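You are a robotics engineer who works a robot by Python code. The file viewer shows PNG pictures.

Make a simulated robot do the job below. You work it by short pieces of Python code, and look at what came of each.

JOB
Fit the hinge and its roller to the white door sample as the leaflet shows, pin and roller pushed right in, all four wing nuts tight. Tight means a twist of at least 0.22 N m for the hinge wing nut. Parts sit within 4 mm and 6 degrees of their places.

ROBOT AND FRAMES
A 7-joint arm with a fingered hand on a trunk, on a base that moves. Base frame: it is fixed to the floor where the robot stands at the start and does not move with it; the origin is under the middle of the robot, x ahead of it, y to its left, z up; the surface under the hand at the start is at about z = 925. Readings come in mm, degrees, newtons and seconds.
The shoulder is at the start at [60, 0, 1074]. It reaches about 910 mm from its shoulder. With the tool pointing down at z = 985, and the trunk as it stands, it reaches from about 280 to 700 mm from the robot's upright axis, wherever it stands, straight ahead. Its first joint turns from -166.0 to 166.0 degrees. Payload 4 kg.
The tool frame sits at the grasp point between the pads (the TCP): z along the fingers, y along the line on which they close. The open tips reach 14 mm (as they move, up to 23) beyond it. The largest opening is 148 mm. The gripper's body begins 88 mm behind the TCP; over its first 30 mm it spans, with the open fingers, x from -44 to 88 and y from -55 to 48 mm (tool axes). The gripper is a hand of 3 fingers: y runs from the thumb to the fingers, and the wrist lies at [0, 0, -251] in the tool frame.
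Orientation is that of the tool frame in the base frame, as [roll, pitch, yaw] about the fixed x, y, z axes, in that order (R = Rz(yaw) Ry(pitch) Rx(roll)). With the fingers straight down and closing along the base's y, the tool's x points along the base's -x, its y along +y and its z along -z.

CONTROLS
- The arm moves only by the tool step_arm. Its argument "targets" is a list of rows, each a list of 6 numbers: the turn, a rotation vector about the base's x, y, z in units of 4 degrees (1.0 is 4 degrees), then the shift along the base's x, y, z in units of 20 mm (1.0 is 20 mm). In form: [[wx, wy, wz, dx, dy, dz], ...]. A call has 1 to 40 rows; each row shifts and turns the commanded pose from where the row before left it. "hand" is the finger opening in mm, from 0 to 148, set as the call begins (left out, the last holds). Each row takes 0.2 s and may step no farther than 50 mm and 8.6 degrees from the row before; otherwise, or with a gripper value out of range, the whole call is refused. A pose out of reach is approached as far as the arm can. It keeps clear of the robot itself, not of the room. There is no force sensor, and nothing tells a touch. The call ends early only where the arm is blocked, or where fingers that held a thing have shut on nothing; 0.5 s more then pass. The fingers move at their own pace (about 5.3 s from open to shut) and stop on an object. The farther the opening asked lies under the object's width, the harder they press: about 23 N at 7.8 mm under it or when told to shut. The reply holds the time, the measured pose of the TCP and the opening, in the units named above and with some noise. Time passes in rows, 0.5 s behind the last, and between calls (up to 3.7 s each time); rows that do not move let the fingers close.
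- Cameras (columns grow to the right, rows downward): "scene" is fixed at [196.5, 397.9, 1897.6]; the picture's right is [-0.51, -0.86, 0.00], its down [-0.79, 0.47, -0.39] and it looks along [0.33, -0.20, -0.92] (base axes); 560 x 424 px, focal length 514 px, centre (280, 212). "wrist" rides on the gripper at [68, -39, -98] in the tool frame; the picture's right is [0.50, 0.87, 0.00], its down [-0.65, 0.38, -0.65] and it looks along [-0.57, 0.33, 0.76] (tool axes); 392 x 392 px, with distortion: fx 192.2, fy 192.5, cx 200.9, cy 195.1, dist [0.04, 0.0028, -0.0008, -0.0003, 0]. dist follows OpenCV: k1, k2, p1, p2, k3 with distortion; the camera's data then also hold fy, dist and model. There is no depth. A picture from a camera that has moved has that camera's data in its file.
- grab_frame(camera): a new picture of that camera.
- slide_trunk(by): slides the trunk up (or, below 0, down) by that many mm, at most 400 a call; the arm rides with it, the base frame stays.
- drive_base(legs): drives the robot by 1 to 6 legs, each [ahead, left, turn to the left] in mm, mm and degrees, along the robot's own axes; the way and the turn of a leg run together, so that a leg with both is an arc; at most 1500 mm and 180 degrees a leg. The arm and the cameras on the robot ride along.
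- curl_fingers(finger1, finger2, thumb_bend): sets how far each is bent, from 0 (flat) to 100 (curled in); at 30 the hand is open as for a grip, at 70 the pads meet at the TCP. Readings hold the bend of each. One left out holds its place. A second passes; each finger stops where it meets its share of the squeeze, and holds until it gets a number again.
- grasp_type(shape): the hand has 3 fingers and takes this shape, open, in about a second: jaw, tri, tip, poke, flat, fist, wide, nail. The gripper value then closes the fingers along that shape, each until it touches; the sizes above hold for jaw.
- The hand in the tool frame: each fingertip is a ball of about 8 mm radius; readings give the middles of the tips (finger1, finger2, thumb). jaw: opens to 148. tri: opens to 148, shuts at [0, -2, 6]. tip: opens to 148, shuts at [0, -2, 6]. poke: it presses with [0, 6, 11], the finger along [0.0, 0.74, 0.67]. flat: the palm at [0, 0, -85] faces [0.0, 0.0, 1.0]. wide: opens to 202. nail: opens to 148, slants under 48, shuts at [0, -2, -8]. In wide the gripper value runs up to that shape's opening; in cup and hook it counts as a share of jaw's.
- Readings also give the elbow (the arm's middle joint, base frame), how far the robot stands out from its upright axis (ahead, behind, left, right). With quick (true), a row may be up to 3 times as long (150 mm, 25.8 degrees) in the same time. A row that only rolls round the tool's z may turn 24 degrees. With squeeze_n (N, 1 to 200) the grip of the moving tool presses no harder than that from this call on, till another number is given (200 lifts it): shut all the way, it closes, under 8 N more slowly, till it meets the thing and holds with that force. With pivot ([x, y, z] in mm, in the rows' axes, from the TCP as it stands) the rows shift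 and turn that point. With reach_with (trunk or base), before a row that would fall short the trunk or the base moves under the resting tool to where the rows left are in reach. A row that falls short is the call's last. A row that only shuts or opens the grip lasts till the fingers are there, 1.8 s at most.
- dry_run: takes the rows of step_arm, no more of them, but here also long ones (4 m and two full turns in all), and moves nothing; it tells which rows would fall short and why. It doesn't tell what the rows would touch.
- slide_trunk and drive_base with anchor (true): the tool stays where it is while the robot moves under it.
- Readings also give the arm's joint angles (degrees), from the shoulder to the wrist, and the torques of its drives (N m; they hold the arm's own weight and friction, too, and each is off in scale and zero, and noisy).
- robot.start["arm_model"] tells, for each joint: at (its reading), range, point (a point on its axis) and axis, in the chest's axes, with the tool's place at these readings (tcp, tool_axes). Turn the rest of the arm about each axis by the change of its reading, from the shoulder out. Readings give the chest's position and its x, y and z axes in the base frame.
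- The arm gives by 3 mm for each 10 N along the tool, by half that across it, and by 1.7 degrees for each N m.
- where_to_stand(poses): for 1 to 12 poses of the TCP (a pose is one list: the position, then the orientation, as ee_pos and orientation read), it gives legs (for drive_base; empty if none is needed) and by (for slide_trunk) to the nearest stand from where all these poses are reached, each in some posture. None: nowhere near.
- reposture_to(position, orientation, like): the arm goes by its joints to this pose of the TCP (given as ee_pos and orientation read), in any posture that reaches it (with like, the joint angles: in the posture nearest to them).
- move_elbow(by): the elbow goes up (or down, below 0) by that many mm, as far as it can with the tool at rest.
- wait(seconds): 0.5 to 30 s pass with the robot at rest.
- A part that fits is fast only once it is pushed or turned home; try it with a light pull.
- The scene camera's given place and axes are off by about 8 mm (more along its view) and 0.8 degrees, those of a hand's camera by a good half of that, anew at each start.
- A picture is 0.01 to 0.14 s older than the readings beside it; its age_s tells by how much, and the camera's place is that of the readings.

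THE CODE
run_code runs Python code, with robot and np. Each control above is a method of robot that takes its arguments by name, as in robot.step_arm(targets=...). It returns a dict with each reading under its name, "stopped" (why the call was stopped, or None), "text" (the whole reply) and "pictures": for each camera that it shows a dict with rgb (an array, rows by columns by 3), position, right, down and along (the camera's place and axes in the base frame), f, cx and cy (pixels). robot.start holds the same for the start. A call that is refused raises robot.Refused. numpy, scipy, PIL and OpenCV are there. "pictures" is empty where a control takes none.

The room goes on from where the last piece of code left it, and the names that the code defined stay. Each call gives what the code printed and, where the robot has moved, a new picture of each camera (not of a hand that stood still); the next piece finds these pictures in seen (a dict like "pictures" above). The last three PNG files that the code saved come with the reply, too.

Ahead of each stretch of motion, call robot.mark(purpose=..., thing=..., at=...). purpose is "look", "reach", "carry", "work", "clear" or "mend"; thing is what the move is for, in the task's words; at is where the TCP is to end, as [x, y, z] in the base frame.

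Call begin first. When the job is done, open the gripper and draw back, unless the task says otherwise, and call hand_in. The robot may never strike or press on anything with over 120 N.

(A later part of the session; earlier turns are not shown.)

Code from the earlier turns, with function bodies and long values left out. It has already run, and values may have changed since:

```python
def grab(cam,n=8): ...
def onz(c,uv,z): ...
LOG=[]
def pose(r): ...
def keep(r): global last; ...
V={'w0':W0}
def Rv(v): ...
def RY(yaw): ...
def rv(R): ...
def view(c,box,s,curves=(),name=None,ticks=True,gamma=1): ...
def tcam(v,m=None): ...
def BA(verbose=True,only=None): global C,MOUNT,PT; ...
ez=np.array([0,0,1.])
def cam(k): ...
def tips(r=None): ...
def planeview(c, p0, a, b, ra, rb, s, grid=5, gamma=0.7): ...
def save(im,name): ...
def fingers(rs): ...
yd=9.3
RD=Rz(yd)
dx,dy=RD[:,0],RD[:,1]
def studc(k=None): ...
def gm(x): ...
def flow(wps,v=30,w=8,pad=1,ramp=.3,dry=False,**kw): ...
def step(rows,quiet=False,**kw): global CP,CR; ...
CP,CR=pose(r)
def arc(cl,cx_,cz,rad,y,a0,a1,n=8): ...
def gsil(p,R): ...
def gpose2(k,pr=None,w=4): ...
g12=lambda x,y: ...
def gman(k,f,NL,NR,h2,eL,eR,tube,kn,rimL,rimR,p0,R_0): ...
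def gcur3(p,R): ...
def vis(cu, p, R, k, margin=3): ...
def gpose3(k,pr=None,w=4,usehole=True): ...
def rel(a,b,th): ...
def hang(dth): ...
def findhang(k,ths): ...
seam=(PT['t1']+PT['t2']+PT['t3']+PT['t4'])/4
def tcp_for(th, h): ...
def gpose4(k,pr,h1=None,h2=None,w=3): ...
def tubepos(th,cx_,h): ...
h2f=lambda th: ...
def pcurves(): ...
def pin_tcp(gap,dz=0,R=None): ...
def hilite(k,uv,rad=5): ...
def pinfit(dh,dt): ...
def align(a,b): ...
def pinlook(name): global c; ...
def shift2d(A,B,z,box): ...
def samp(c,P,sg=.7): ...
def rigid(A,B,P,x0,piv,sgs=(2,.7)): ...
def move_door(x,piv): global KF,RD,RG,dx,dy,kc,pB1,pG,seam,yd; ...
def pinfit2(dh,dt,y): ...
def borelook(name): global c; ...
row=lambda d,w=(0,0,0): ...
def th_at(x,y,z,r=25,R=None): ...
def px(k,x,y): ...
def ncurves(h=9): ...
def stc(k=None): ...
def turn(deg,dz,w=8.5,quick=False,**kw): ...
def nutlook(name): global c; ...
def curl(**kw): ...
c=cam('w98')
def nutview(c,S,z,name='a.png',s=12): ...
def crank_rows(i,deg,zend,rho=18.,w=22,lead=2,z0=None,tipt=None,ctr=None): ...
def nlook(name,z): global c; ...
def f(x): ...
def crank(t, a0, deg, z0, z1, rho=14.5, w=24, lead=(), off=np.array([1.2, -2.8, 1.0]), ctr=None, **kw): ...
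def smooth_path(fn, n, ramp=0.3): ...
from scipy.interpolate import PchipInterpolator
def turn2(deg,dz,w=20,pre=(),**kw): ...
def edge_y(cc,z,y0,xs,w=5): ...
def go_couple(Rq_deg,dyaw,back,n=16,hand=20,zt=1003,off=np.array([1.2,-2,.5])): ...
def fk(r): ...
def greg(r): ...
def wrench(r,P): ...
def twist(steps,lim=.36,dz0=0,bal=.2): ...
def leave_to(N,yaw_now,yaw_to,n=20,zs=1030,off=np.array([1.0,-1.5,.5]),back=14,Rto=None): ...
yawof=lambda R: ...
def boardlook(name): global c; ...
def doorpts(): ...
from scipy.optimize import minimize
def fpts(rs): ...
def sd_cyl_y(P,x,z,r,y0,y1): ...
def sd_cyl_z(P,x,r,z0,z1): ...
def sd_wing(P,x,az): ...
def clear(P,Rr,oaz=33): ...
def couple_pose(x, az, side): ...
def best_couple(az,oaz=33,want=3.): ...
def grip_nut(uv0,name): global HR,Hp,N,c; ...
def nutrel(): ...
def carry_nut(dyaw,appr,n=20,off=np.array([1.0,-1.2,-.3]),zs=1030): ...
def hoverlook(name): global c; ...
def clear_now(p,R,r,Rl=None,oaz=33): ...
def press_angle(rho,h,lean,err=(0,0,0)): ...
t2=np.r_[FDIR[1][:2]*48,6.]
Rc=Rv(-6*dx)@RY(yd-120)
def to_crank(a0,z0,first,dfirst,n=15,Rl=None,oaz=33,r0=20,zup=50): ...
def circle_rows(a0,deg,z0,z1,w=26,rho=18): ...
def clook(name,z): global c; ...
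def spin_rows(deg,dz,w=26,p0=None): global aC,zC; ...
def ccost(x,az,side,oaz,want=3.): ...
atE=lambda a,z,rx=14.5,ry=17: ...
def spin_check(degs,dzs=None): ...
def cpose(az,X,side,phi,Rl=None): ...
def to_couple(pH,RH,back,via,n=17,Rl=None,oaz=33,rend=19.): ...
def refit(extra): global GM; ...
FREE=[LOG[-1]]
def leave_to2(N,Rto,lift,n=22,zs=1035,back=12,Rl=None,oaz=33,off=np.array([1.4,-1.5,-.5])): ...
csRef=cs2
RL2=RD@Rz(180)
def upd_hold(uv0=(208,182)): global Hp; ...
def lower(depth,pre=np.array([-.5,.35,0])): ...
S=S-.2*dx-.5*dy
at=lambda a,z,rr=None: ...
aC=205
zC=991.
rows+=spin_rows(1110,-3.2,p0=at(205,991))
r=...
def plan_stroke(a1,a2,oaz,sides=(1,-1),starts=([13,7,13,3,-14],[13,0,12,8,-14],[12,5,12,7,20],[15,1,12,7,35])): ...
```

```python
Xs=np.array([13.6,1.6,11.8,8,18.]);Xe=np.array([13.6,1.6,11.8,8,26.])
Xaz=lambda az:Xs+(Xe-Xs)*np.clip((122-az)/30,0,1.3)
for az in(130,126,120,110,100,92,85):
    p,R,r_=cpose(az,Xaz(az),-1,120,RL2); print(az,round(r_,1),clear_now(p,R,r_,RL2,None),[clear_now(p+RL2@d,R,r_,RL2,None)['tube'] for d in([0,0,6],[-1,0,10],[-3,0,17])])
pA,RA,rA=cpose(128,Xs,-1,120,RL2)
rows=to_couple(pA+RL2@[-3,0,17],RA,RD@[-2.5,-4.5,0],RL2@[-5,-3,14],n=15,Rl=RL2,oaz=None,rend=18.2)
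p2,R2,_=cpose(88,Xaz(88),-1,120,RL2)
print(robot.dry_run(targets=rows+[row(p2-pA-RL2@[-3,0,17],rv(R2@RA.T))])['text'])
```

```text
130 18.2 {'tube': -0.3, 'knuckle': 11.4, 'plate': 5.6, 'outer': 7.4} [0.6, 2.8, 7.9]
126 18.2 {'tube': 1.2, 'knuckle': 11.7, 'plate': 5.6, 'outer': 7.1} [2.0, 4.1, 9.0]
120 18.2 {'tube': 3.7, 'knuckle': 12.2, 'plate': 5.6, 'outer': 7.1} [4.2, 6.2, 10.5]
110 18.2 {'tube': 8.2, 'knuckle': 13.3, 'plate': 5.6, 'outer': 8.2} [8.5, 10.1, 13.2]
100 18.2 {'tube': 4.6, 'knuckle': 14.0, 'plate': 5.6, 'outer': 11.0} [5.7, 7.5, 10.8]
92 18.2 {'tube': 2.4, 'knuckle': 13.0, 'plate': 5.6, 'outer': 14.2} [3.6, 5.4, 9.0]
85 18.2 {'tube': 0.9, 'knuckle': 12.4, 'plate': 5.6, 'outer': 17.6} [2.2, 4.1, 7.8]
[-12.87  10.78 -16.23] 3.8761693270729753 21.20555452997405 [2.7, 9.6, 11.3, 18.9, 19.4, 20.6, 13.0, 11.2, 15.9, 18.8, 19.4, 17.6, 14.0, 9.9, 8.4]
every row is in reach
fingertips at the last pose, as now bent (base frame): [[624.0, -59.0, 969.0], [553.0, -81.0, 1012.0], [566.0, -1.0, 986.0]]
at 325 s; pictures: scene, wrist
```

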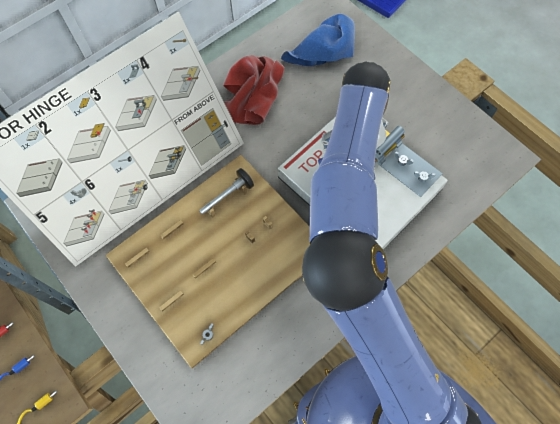

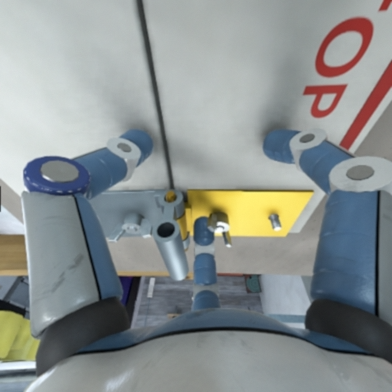

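```python
robot.mark(purpose='reach',thing='wing nut',at=[float(x) for x in pA])
r=step(rows,hand=20.5); FREE.append(LOG[-1]); clook('w136',981.5); print((tips()-np.r_[S[:2],981.5])@RD, c['tp']-CP); refit(FREE)
print('planned',(pA+np.array([F[0] for F in fingers(rA)])@RA.T-np.r_[S[:2],981.5])@RD)
```

```text
t 328.6 stop None | pos [ 591.7  -47.4 1009.9] err [ 1.   -2.34 -1.73] rerr [0.02 0.16 0.05] | gap 21.1 bend [65.0, 64.0, 64.0] 
   tips [[14.5, 8.9, 5.7], [-15.8, 9.8, 5.3], [0.4, -17.7, 6.3]] 
   q [-7.3, 58.3, -61.5, 57.1, 27.0, 85.7, -6.3] tq [-0.56, -24.94, -4.16, -4.6, -0.3, -0.08, -0.08]
tip az [-21. -95. 164.] [18.2 27.1 11.4] [16.8 28.2 22.1] wrench [0.81 0.71 1.75 0.01]
[[ 16.98  -6.61  17.56]
 [ -2.34 -27.    28.96]
 [-11.01   3.12  22.88]] [ 0.94 -0.98 -1.86]
planned [[ 15.23  -5.36   1.6 ]
 [ -5.64 -25.92  13.04]
 [-14.12   3.94   8.  ]]
at 329 s; pictures: scene, wrist, a.png
```

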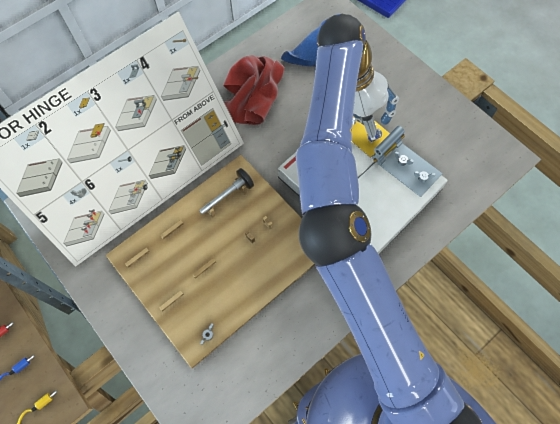

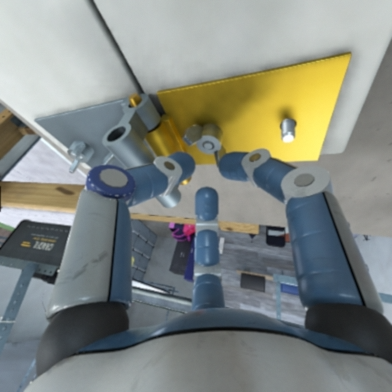

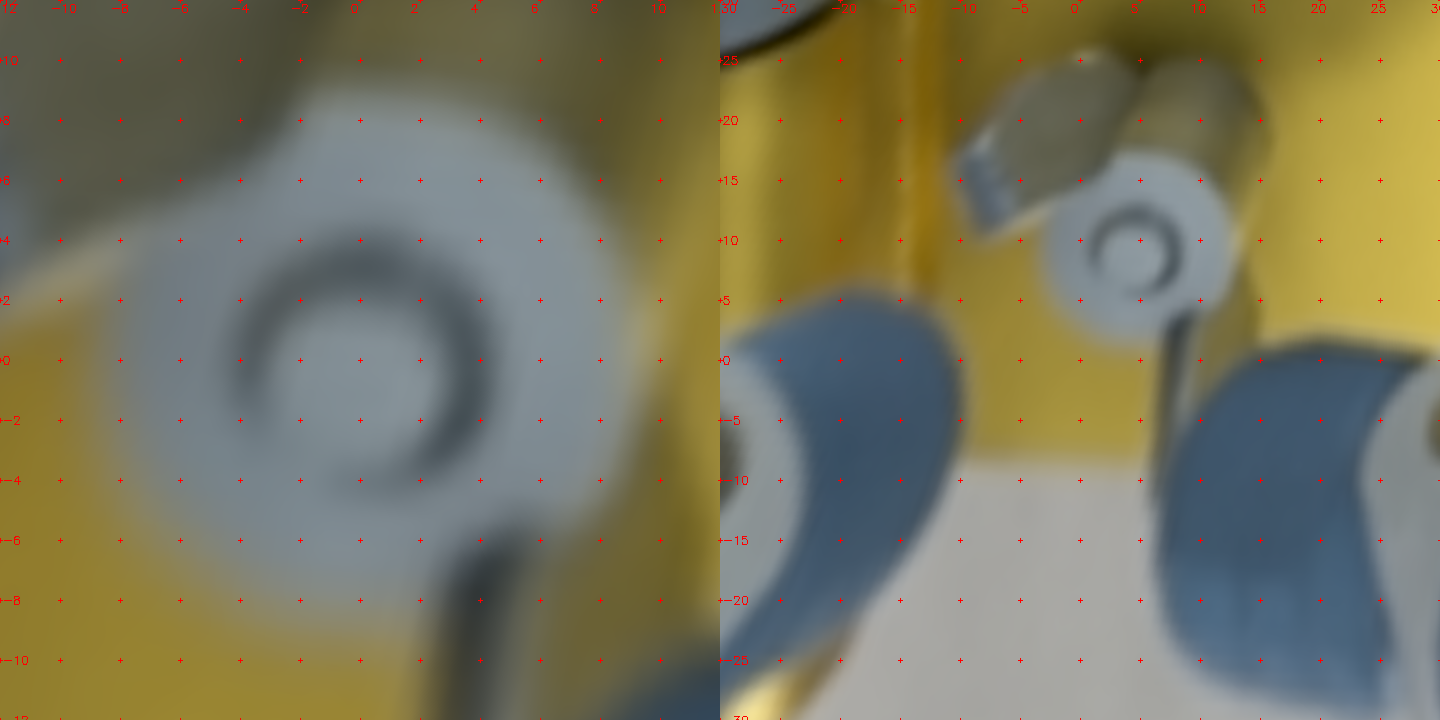

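```python
offc=pA-(CP+RD@[-2.4,1.0,-15.4]); print(offc)
robot.mark(purpose='work',thing='wing nut',at=[float(x) for x in pA])
def cw(az): 
    p,R,_=cpose(az,Xaz(az),-1,120,RL2); return p-offc,R
r=flow([(CP+RD@[-1.8,.8,-7],None),cw(128),cw(118),cw(108),cw(100)],v=6,w=6,pad=0)
def rep():
    t=(tips()-np.r_[S[:2],981.5])@RD; p,R=pose(last); print('wrench',wrench(last,S),'j7',last['joint torques'][6],'tips',t.round(1).tolist(),clear_now(p,R,18.3,RL2,None))
rep()
if -wrench(last,S)[3]<.3 and np.hypot(*wrench(last,S)[:2])<8: r=flow([cw(91)],w=5,pad=0); rep()
clook('w137',981.5)
```

```text
[ 0.84 -2.71 -1.6 ]
t 332.9 stop None | pos [585.5 -46.7 996.2] err [ 0.49 -2.73 -0.67] rerr [0.21 0.34 0.43] | gap 19.7 bend [64.0, 64.0, 65.0] 
   tips [[16.9, 9.2, 5.9], [-15.8, 9.8, 5.3], [0.4, -17.7, 6.3]] 
   q [-0.3, 67.3, -64.5, 40.9, 31.3, 101.0, 20.7] tq [-2.06, -25.06, -1.99, -4.81, 1.04, -0.45, 0.13]
wrench [ 4.32  0.96 -4.   -0.19] j7 0.13 tips [[11.6, -11.5, 2.0], [-15.9, -20.6, 17.2], [-10.8, 9.8, 8.6]] {'tube': 4.6, 'knuckle': 14.4, 'plate': 6.4, 'outer': 11.4}
t 333.8 stop None | pos [583.9 -44.9 996.7] err [-0.36 -1.47 -0.4 ] rerr [-0.09  0.08  0.52] | gap 20.6 bend [63.0, 65.0, 64.0] 
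   tips [[17.8, 10.1, 6.1], [-15.8, 9.8, 5.3], [0.4, -17.7, 6.3]] 
   q [4.6, 70.5, -64.0, 30.4, 32.6, 108.6, 31.1] tq [-1.92, -23.73, -1.0, -3.74, 1.24, -0.25, 0.18]
wrench [ 2.9   1.81 -7.78 -0.28] j7 0.18 tips [[10.0, -12.6, 1.7], [-18.9, -16.3, 18.5], [-9.7, 12.6, 8.8]] {'tube': 1.6, 'knuckle': 13.2, 'plate': 6.7, 'outer': 14.5}
tip az [ -52. -139.  127.] [16.1 25.  15.9] [ 0.9 17.7  8. ] wrench [ 2.9   1.81 -7.78 -0.28]
at 334 s; pictures: scene, wrist, a.png
```

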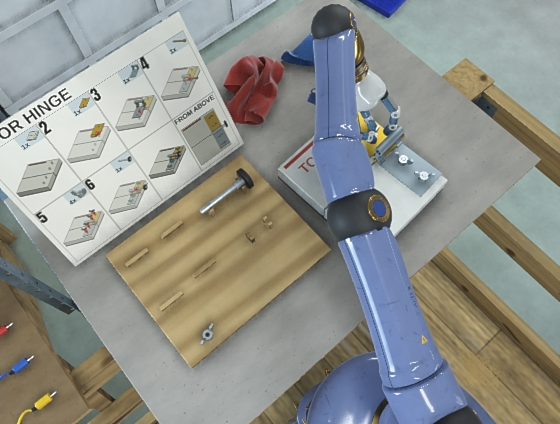

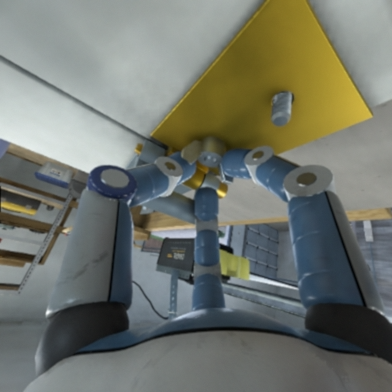

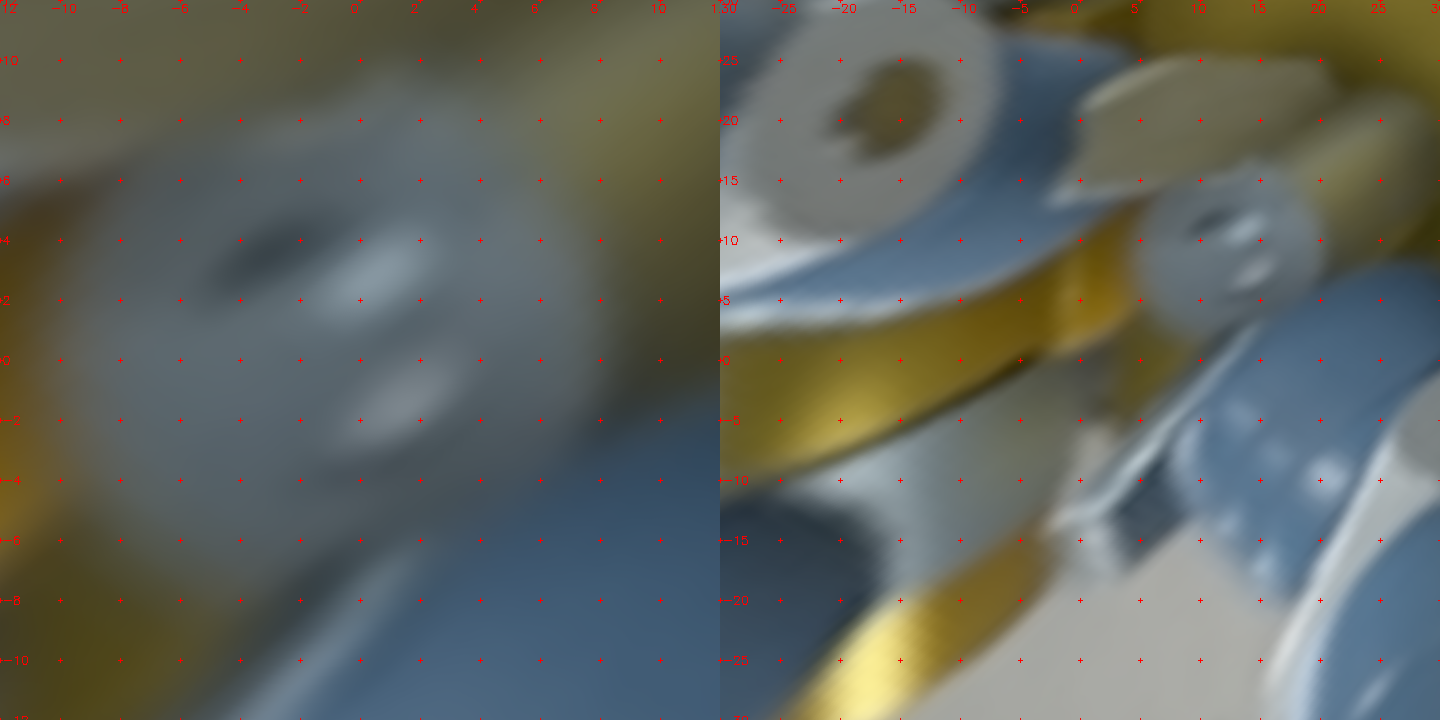

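```python
Hp=(np.r_[S[:2],986]-c['tp'])@c['tR']; ax=-CR[:,2]
Q=Rv(-9*ax); pv=c['tp']+c['tR']@Hp; print(clear_now(pv+Q@(c['tp']-pv)+.5*ez,Q@c['tR'],18.3,RL2,None))
r=step([row(.25*ez,-4.5*ax)]*2,pivot=[float(x) for x in CR@Hp]); rep(); clook('w138',981.5)
```

```text
{'tube': -0.4, 'knuckle': 12.9, 'plate': 8.3, 'outer': 19.1}
t 334.7 stop None | pos [582.9 -44.9 997.4] err [-0.55 -2.7  -0.3 ] rerr [0.27 0.16 0.6 ] | gap 20.1 bend [63.0, 66.0, 64.0] 
   tips [[17.8, 9.3, 7.5], [-11.3, 10.3, 4.3], [-0.3, -17.4, 5.9]] 
   q [4.3, 70.5, -64.8, 30.8, 33.3, 108.8, 39.6] tq [-2.55, -24.93, -1.26, -4.32, 1.24, -0.53, 0.32]
wrench [ 5.18  1.37 -5.59 -0.41] j7 0.32 tips [[7.3, -14.5, 2.0], [-16.9, -14.3, 18.5], [-8.6, 12.7, 9.0]] {'tube': -1.1, 'knuckle': 12.4, 'plate': 8.2, 'outer': 20.8}
tip az [ -63. -140.  124.] [16.2 22.2 15.4] [ 1.2 17.7  8.2] wrench [ 5.18  1.37 -5.59 -0.41]
at 335 s; pictures: scene, wrist, a.png
```

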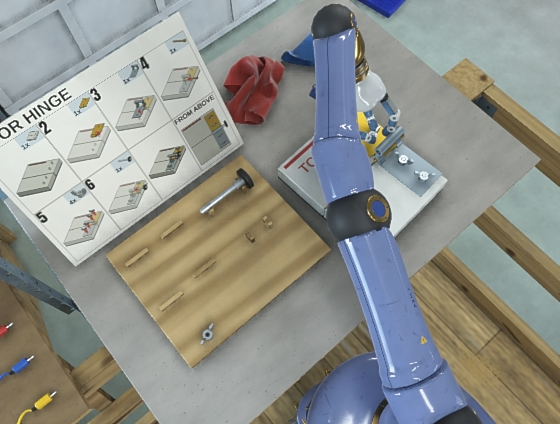

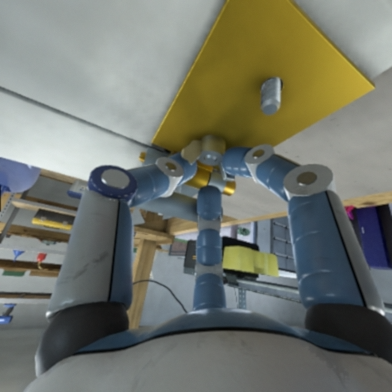

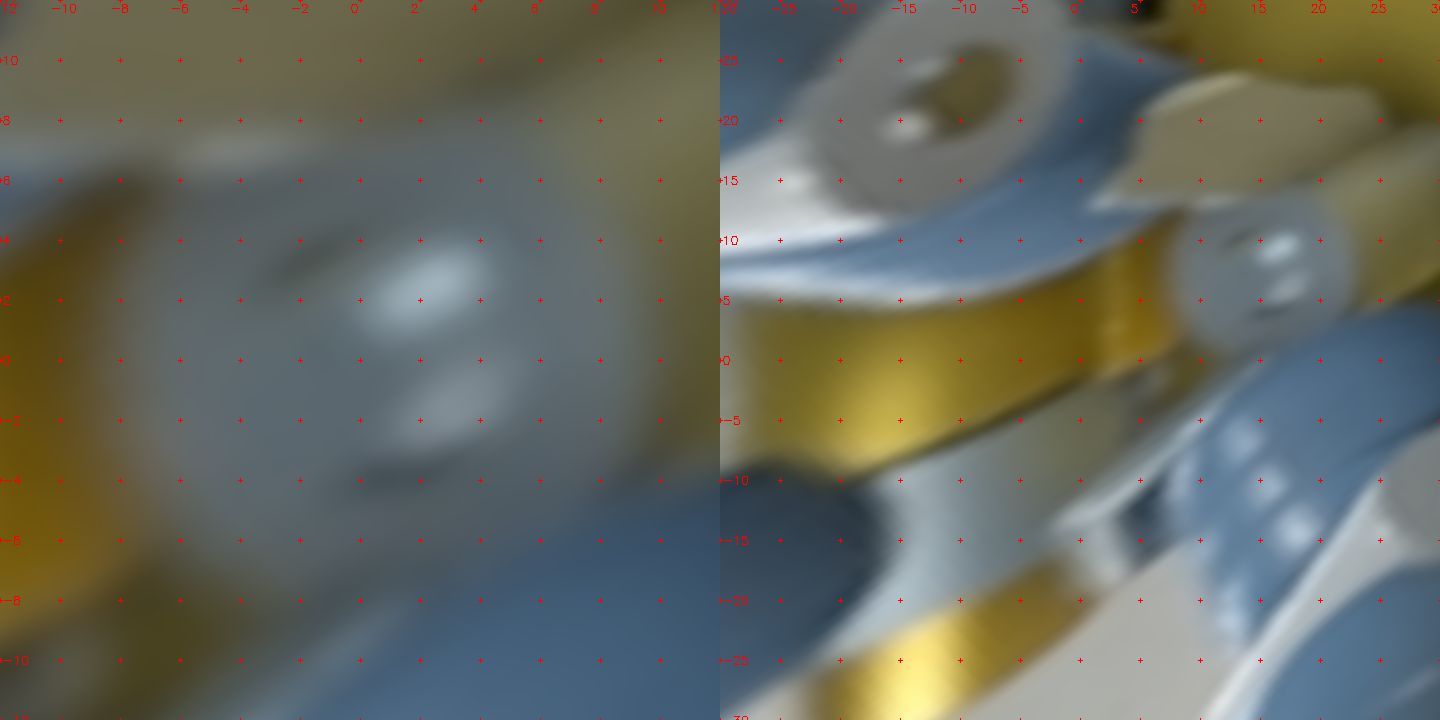

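```python
S2=S.copy()
pv=CP+CR@Hp; Q=Rv(16*ax); P1=pv+Q@(CP-pv); R1=Q@CR
print([clear_now(P1+offc+RD@d,R1,18.3,RL2,None)['tube'] for d in([0,0,2],[1,0,12],[2,0,26])])
robot.mark(purpose='clear',thing='wing nut',at=[float(x) for x in P1+28*ez])
Rup=Rv(.25*rv(RY(-178)@R1.T))@R1
flow([(P1+1*ez,R1),(P1+RD@[1,0,12],R1),(P1+RD@[2,0,34],Rup)],v=12,w=7,pad=0)
N=np.r_[PT['n4'][:2]+[-.8,-.4],947.7]; yN=122.
G=np.r_[N[:2],975.5]-[1.7,-1.0,-.5]; Rto=RY(yN-300); P0=CP.copy();R0_=CR.copy();w=rv(Rto@CR.T)
pp=PchipInterpolator([0,.2,.82,1],np.array([P0,np.r_[P0[:2]*.82+G[:2]*.18+[12,0],1046],np.r_[P0[:2]*.11+G[:2]*.89,1010],G])); y2=PchipInterpolator([0,.6,1],[0,1,1])
rows=smooth_path(lambda t:(pp(t),Rv(float(y2(t))*w)@R0_),20,.2); a=np.array(rows); print(np.linalg.norm(a[:,:3],axis=1).max()*4,np.linalg.norm(a[:,3:],axis=1).max()*20)
print([min(clear_now(pp(t),Rv(float(y2(t))*w)@R0_,25,RL2,None).values()) for t in(0,.03,.06,.1,.15,.2)])
robot.mark(purpose='reach',thing='wing nut',at=[float(N[0]),float(N[1]),951.])
r=step(rows,hand=34); boardlook('w139')
s=grab('scene',10); cs2=dict(C['s']); cs2['rgb']=s['rgb']
xs=rigid(csRef,cs2,doorpts(),[0,0,0],np.r_[seam[:2],967],sgs=(1.5,.7))
view(cs2,(330,95,460,205),8,studc(),'b.png')
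```

```text
[4.8, 7.4, 13.6]
t 337.6 stop None | pos [ 589.   -44.  1030.4] err [ 2.06 -0.15 -1.05] rerr [0.1  0.22 0.22] | gap 22.1 bend [65.0, 64.0, 64.0] 
   tips [[15.4, 8.4, 5.2], [-15.2, 9.5, 6.6], [-0.6, -19.3, 6.0]] 
   q [7.6, 65.9, -60.5, 28.7, 34.5, 110.0, 31.0] tq [0.0, -27.0, -2.58, -3.91, -0.21, 0.18, -0.04]
4.2755500213334825 42.22356257040126
[16.0, 18.2, 20.3, 22.8, 26.9, 41.3]
t 341.9 stop None | pos [414.4 437.3 973.5] err [ 0.06 -1.44 -2.5 ] rerr [-0. -0.  0.] | gap 35.1 bend [61.0, 61.0, 60.0] 
   tips [[20.6, 12.9, 5.5], [-21.6, 12.3, 5.7], [0.0, -25.2, 6.6]] 
   q [-94.5, 47.0, -85.7, 111.9, 50.0, 72.4, 78.9] tq [-0.68, -15.72, -5.16, -4.34, 0.12, -0.16, -0.08]
[[-20.97  -9.76  20.3 ]
 [  0.65  26.48  20.1 ]
 [ 22.32 -10.97  19.2 ]]
rigid [0.04 0.08 0.01] med 0.501183501783359
at 342 s; pictures: scene, wrist, a.png, b.png
```

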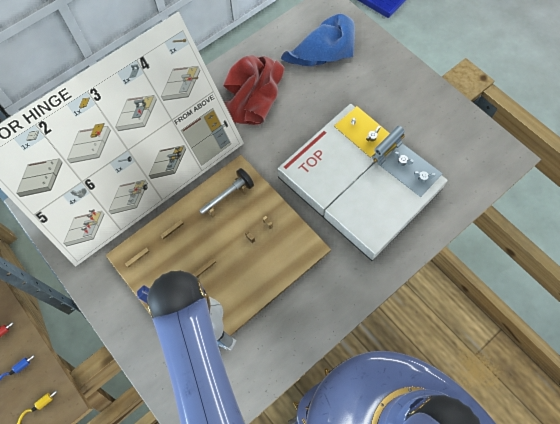

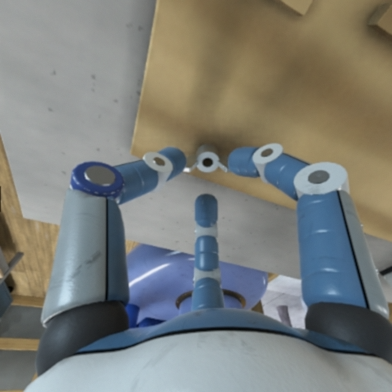

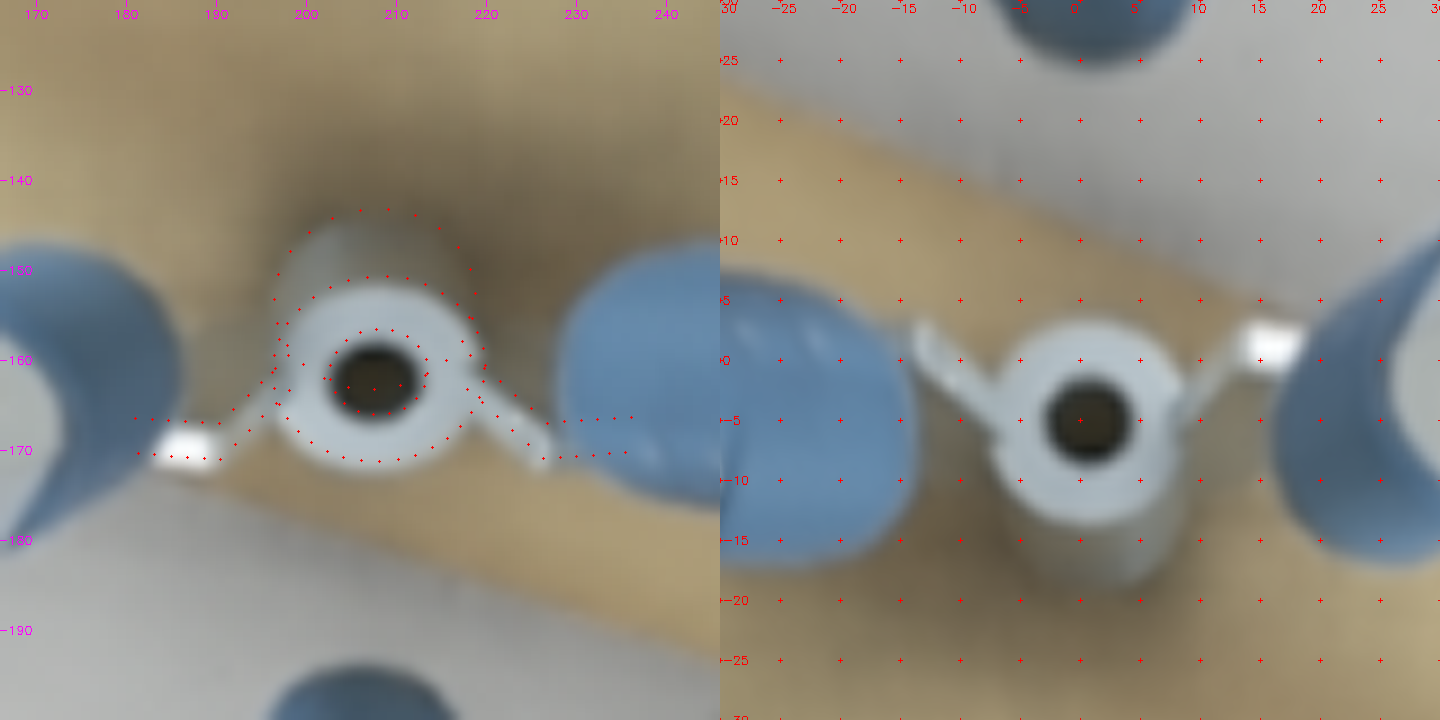

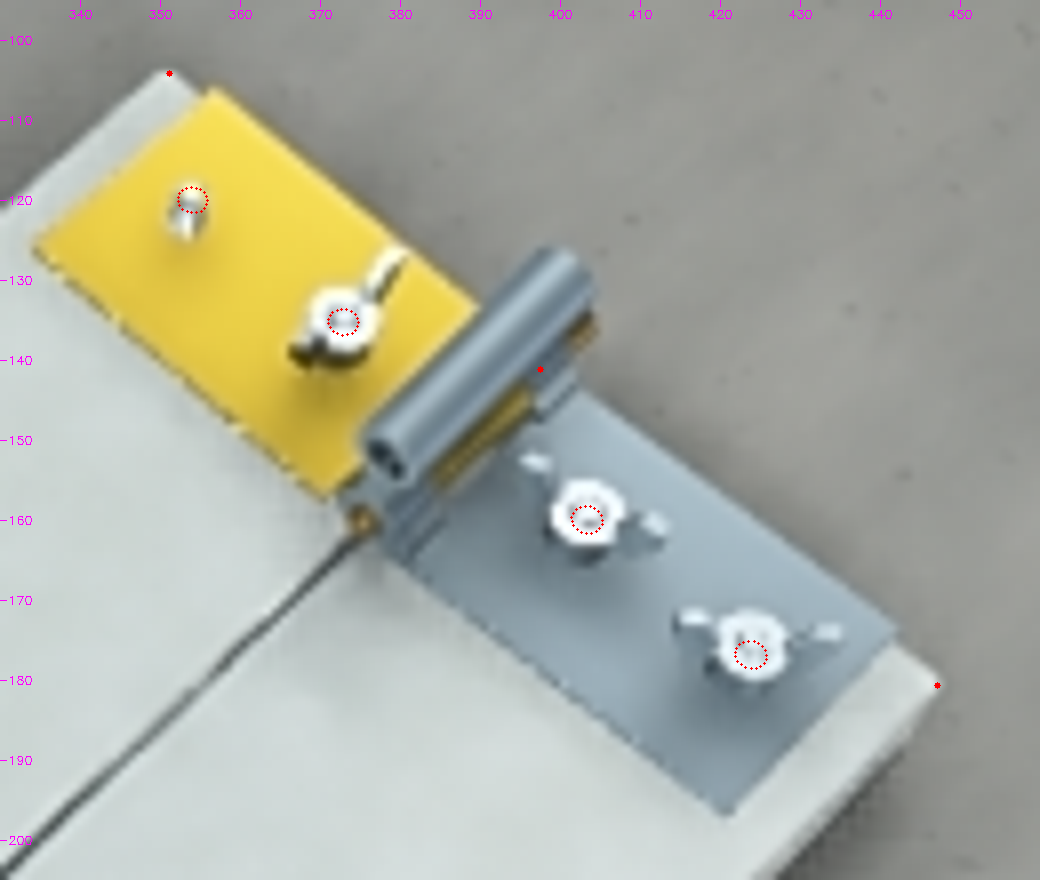

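```python
csRef=cs2; FREE.append(LOG[-2]); refit(FREE); print([wrench(V[k]['r'],S2).round(2) for k in('w137','w138')])
grip_nut((207.4,162.4),'w140')
S=S2+51.5*dx
save(np.hstack([planeview(cam(k),np.r_[S[:2],982.3],dx,dy,(-8,8),(-8,8),18,grid=2,gamma=.9) for k in('w130','w131','w133','w136')]),'b.png')
```

```text
[array([ 3.34,  1.76, -6.91, -0.28]), array([ 5.61,  1.32, -4.74, -0.41])]
(np.float64(207.66734757159026), np.float64(162.3938305117939)) [415.16 437.55 947.7 ] [ 0.67 -0.13 -1.57]
t 344.2 stop None | pos [415.1 436.9 951.2] err [ 0.62 -0.78 -0.89] rerr [ 0.4   0.01 -0.1 ] | gap 17.7 bend [68.0, 67.0, 65.0] 
   tips [[11.9, 6.3, 4.6], [-12.9, 6.7, 4.8], [0.4, -14.9, 4.6]] 
   q [-93.1, 47.9, -82.8, 113.8, 52.3, 69.4, 77.3] tq [0.17, -12.87, -4.48, -2.56, -0.53, -0.28, -0.05]
[[-11.91  -6.76  -1.14]
 [  0.18  14.9   -1.35]
 [ 12.2   -7.44  -1.  ]]
(np.float64(205.7270586278506), np.float64(182.93345956506698)) [-2.65  0.35  3.44]
at 344 s; pictures: scene, wrist, a.png, b.png
```

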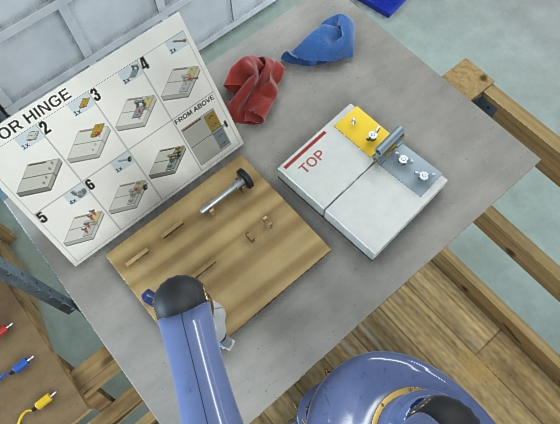

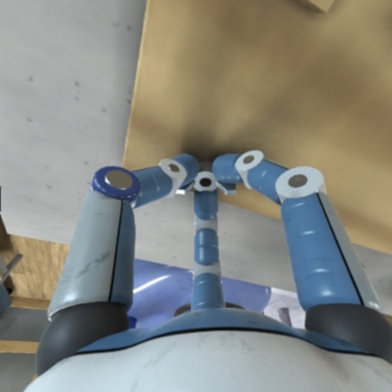

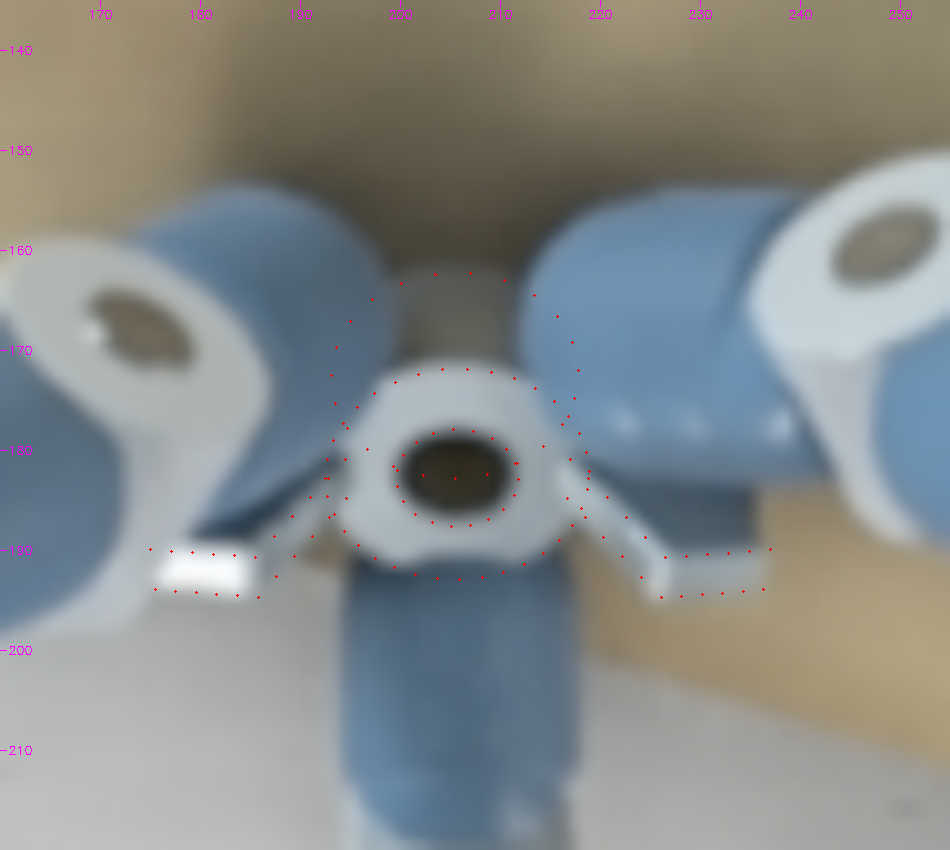

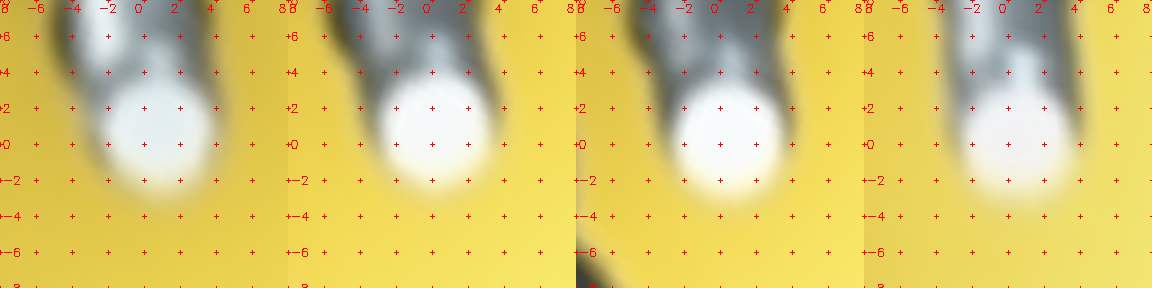

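```python
S=S+.5*dx+.5*dy
rows=carry_nut((yd-120+4)-(yN-300),np.array([-10,24,12.]),n=25,zs=1032,off=np.array([1.5,-1.5,-.5]))
r=step(rows); hoverlook('w141')
```

```text
7.040098932042212 46.009061355317215
t 349.7 stop None | pos [ 637.7  -24.1 1016.6] err [ 1.38 -0.74 -1.64] rerr [-0.12 -0.08 -0.32] | gap 17.1 bend [68.0, 66.0, 65.0] 
   tips [[12.1, 7.0, 5.0], [-12.8, 8.1, 5.5], [-0.4, -13.7, 5.2]] 
   q [3.6, 55.1, -50.3, 49.4, 39.2, 88.3, -26.2] tq [-0.57, -26.56, -3.16, -5.12, 0.06, -0.07, -0.06]
nut bottom rel stud top [ 0.01  1.23 19.07] axis [-0.01  0.01  1.  ]
wrench [-0.09 -0.04  0.73  0.01]
at 350 s; pictures: scene, wrist, a.png
```

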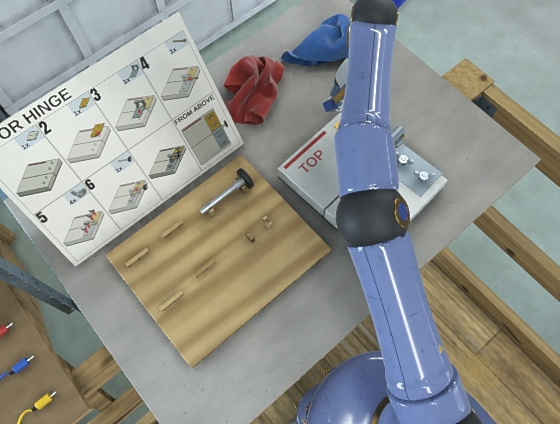

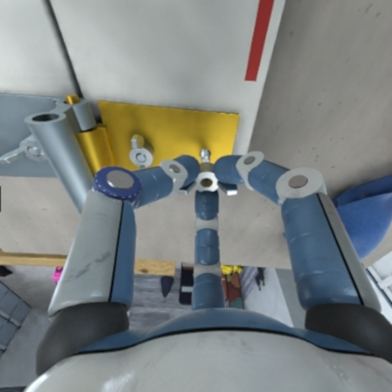

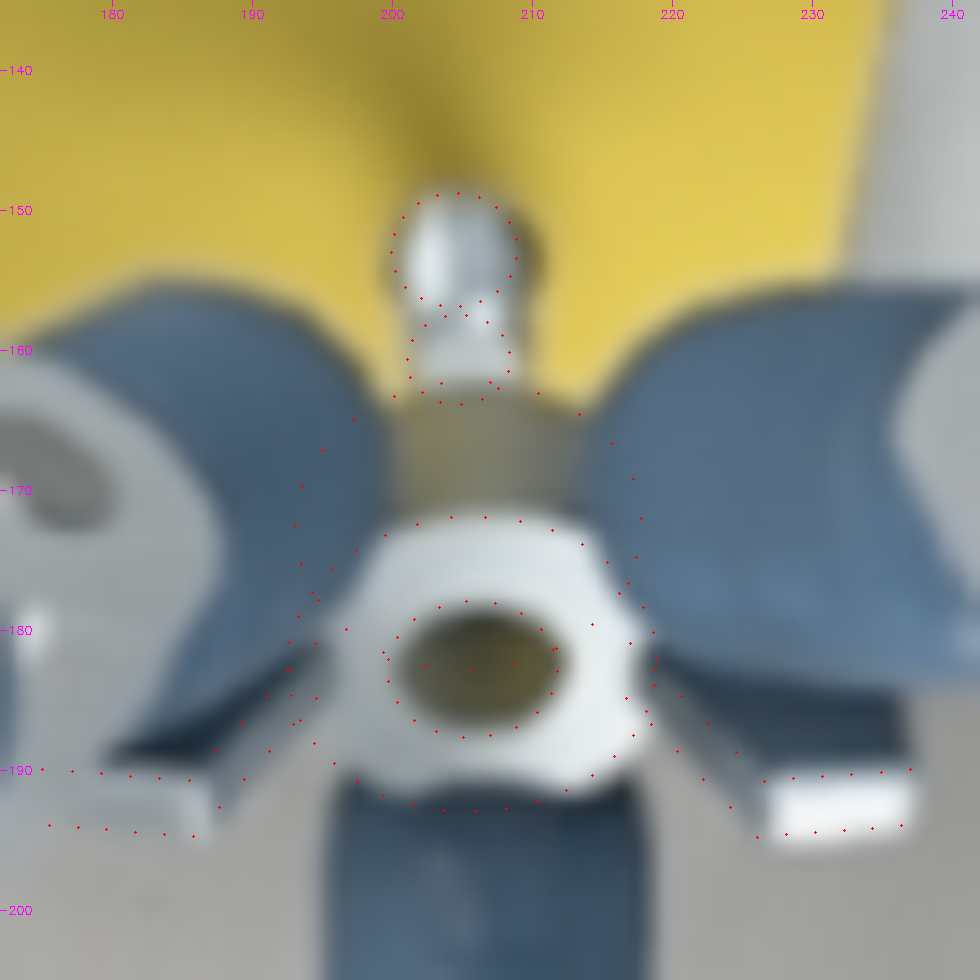

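```python
Hp=onz(tcam(V['w141']),(206.4,182.6),Hp[2]); S=onz(c,(205.5,160.9),982.3); print(S,Hp)
r=lower(4.2,pre=np.array([0,-.2,0])); hoverlook('w142')
```

```text
[638.19 -27.46 982.3 ] [-2.17  0.6   3.44]
[  0.53  -1.75 -19.07]
t 351.5 stop None | pos [638.3 -25.9 991.9] err [ 1.45 -0.79 -3.06] rerr [-0.12 -0.08 -0.22] | gap 17.5 bend [67.0, 67.0, 65.0] 
   tips [[12.1, 7.0, 5.0], [-12.8, 8.1, 5.5], [-0.4, -13.7, 5.2]] 
   q [3.1, 56.0, -49.5, 52.2, 39.3, 85.0, -27.1] tq [-0.52, -25.88, -3.1, -5.1, 0.18, -0.05, -0.05]
nut bottom rel stud top [-0.08  0.57 -5.2 ] axis [-0.01  0.    1.  ]
wrench [ 0.08  0.04 -0.21 -0.  ]
at 352 s; pictures: scene, wrist, a.png
```

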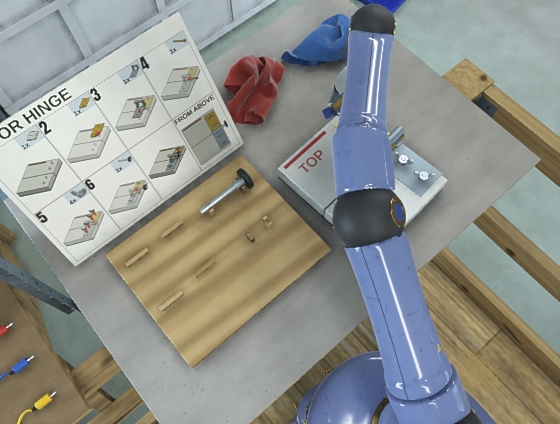

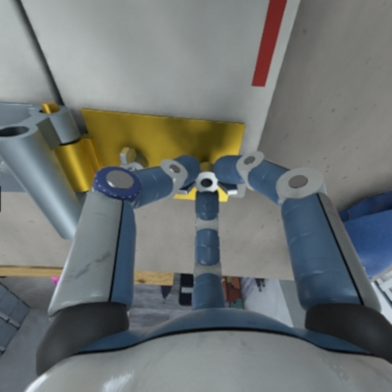

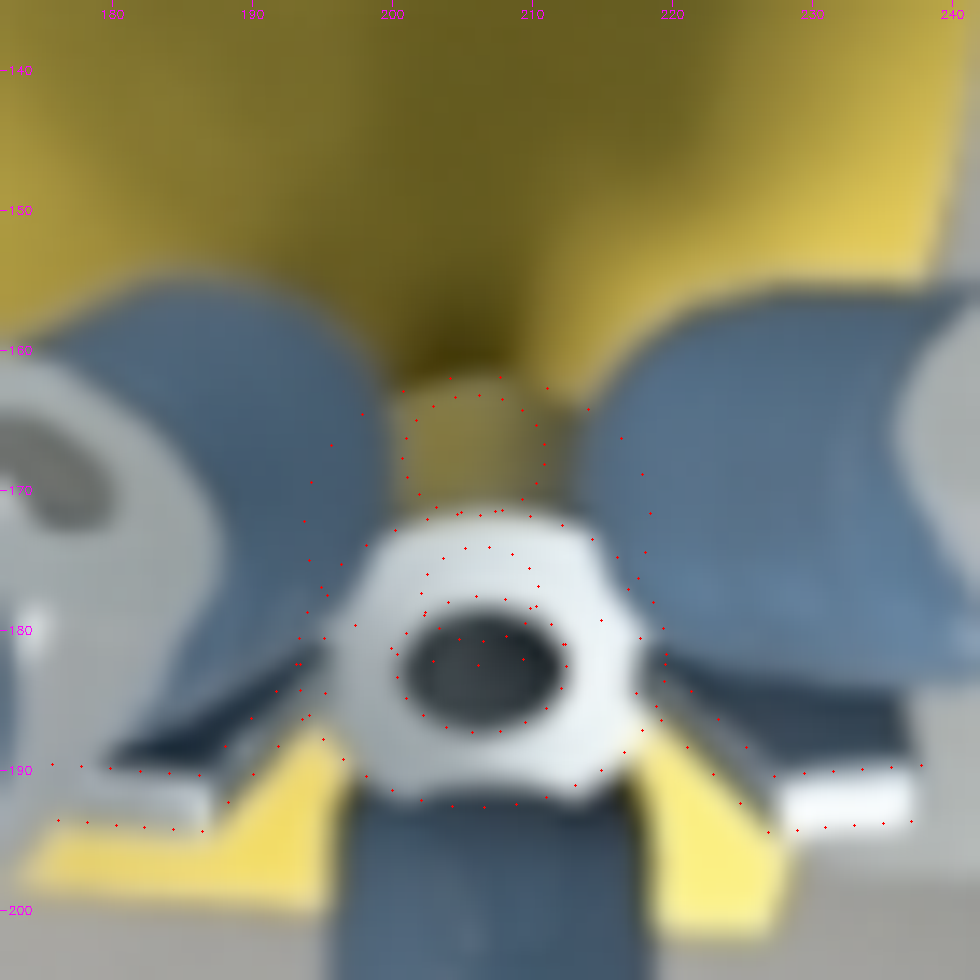

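```python
robot.mark(purpose='work',thing='wing nut',at=[float(x) for x in CP-5*ez])
r=step([row(-.2*dy-1.8*ez),row(-1.7*ez),row(-1.0*ez,[0,0,-4]),row(-.6*ez,[0,0,-5])],pivot=[float(x) for x in CR@Hp]); hoverlook('w143')
```

```text
t 352.8 stop None | pos [638.6 -26.1 988.8] err [ 1.35 -0.79 -1.06] rerr [-0.22 -0.02  0.18] | gap 16.8 bend [68.0, 66.0, 66.0] 
   tips [[11.7, 6.2, 4.9], [-12.6, 8.5, 5.4], [-0.4, -13.7, 5.2]] 
   q [2.8, 56.5, -50.3, 52.7, 40.1, 84.7, -19.0] tq [-0.45, -23.99, -3.0, -4.62, 0.04, -0.01, -0.05]
nut bottom rel stud top [-0.1   0.41 -8.88] axis [-0.01  0.01  1.  ]
wrench [-0.31 -0.09 -2.71 -0.  ]
at 353 s; pictures: scene, wrist, a.png
```

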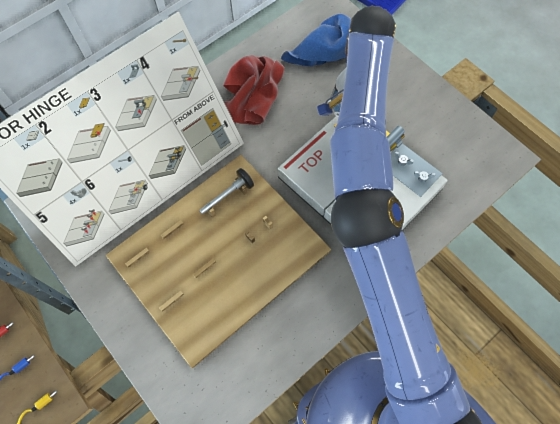

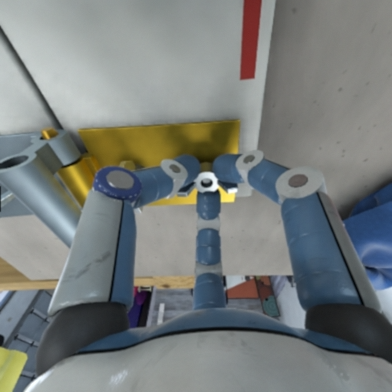

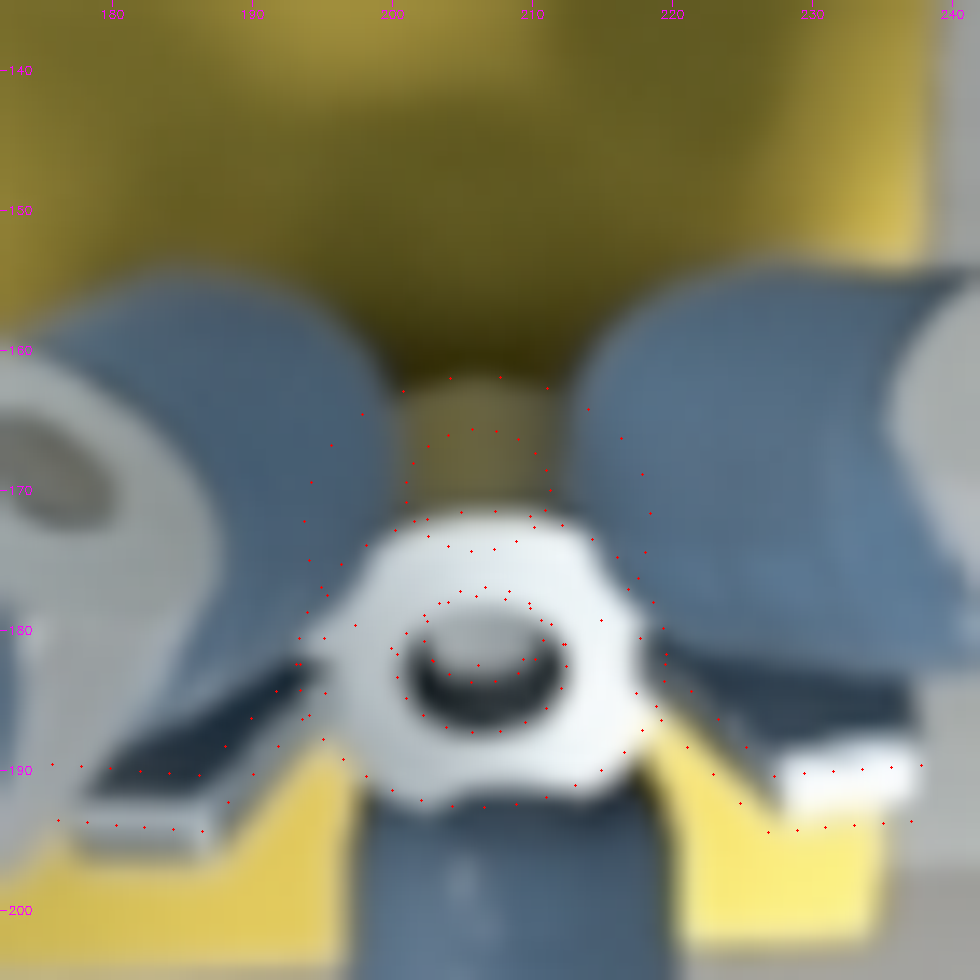

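```python
off=np.array([1.5,-1.2,-1.0]); Pe=atE(-110,991,17,19)-Rc@t2-off; w=rv(Rc@CR.T)
fr=np.array([0,.002,.006,.02,.06,.13,.22,.31,.40,.50,.60,.70,.80,.90,1.]); fz=np.clip(np.arange(15)-2,0,5)/5
rows=[row((Pe-CP)*[a,a,b],w*a) for a,b in zip(np.diff(fr),np.diff(.6*fz+.4*fr))]
aC=-110;zC=991.; rows+=spin_rows(1460,-4.3,p0=atE(-110,991,17,19)); print(len(rows),(Pe-CP)@RD)
r=step(rows[:40],hand=80,squeeze_n=200); print(wrench(r,S),((tips()-S)@RD)[1])
if not r['stopped'] and np.hypot(*wrench(r,S)[:2])<5.5:
    r=step(rows[40:]); print(wrench(r,S))
    if np.hypot(*wrench(r,S)[:2])<5: spin_check([30,25,25,25])
clook('w144',981.5)
```

```text
72 [-6.58 31.71  3.08]
t 362.7 stop None | pos [638.3  14.3 989.8] err [ 0.17  0.43 -1.23] rerr [-0.2   0.07  0.22] | gap 81.0 bend [49.0, 47.0, 48.0] 
   tips [[41.4, 24.2, 6.9], [-39.8, 31.6, 5.9], [0.4, -47.9, 6.1]] 
   q [-8.8, 52.5, -54.0, 64.2, 36.6, 76.3, -21.2] tq [0.95, -24.58, -4.37, -4.46, -0.42, -0.23, -0.02]
[-1.32 -1.62 -0.3   0.  ] [17.32 -9.95  7.03]
t 369.9 stop None | pos [619.9   7.2 985.7] err [ 0.83 -0.76 -2.95] rerr [-0.2   0.07  0.32] | gap 82.1 bend [49.0, 46.0, 48.0] 
   tips [[41.4, 24.2, 6.9], [-43.7, 27.8, 5.7], [0.4, -47.9, 6.1]] 
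   q [-10.3, 50.3, -54.9, 70.3, 36.2, 73.3, -24.1] tq [0.27, -22.55, -4.06, -4.8, -0.3, 0.52, 0.05]
[-2.69  0.89 -0.17 -0.01]
30 cmd az -160 tip az -165 rho 18.5 z 1.9 wrench [-0.29  2.71  1.89 -0.04] [-43.6, 21.5, 6.0]
25 cmd az 175 tip az 176 rho 16.4 z 1.9 wrench [ 0.97  4.23  0.79 -0.08] [-43.8, 25.2, 6.0]
25 cmd az 150 tip az 174 rho 16.4 z 3.6 wrench [ 2.32  6.34 -0.69 -0.11] [-46.5, 26.3, 5.5]
load
tip az [ 71. 174. 125.] [82.4 16.4 97.4] [-6.2  3.6 -5.3] wrench [ 2.32  6.34 -0.69 -0.11]
at 373 s; pictures: scene, wrist, a.png
```

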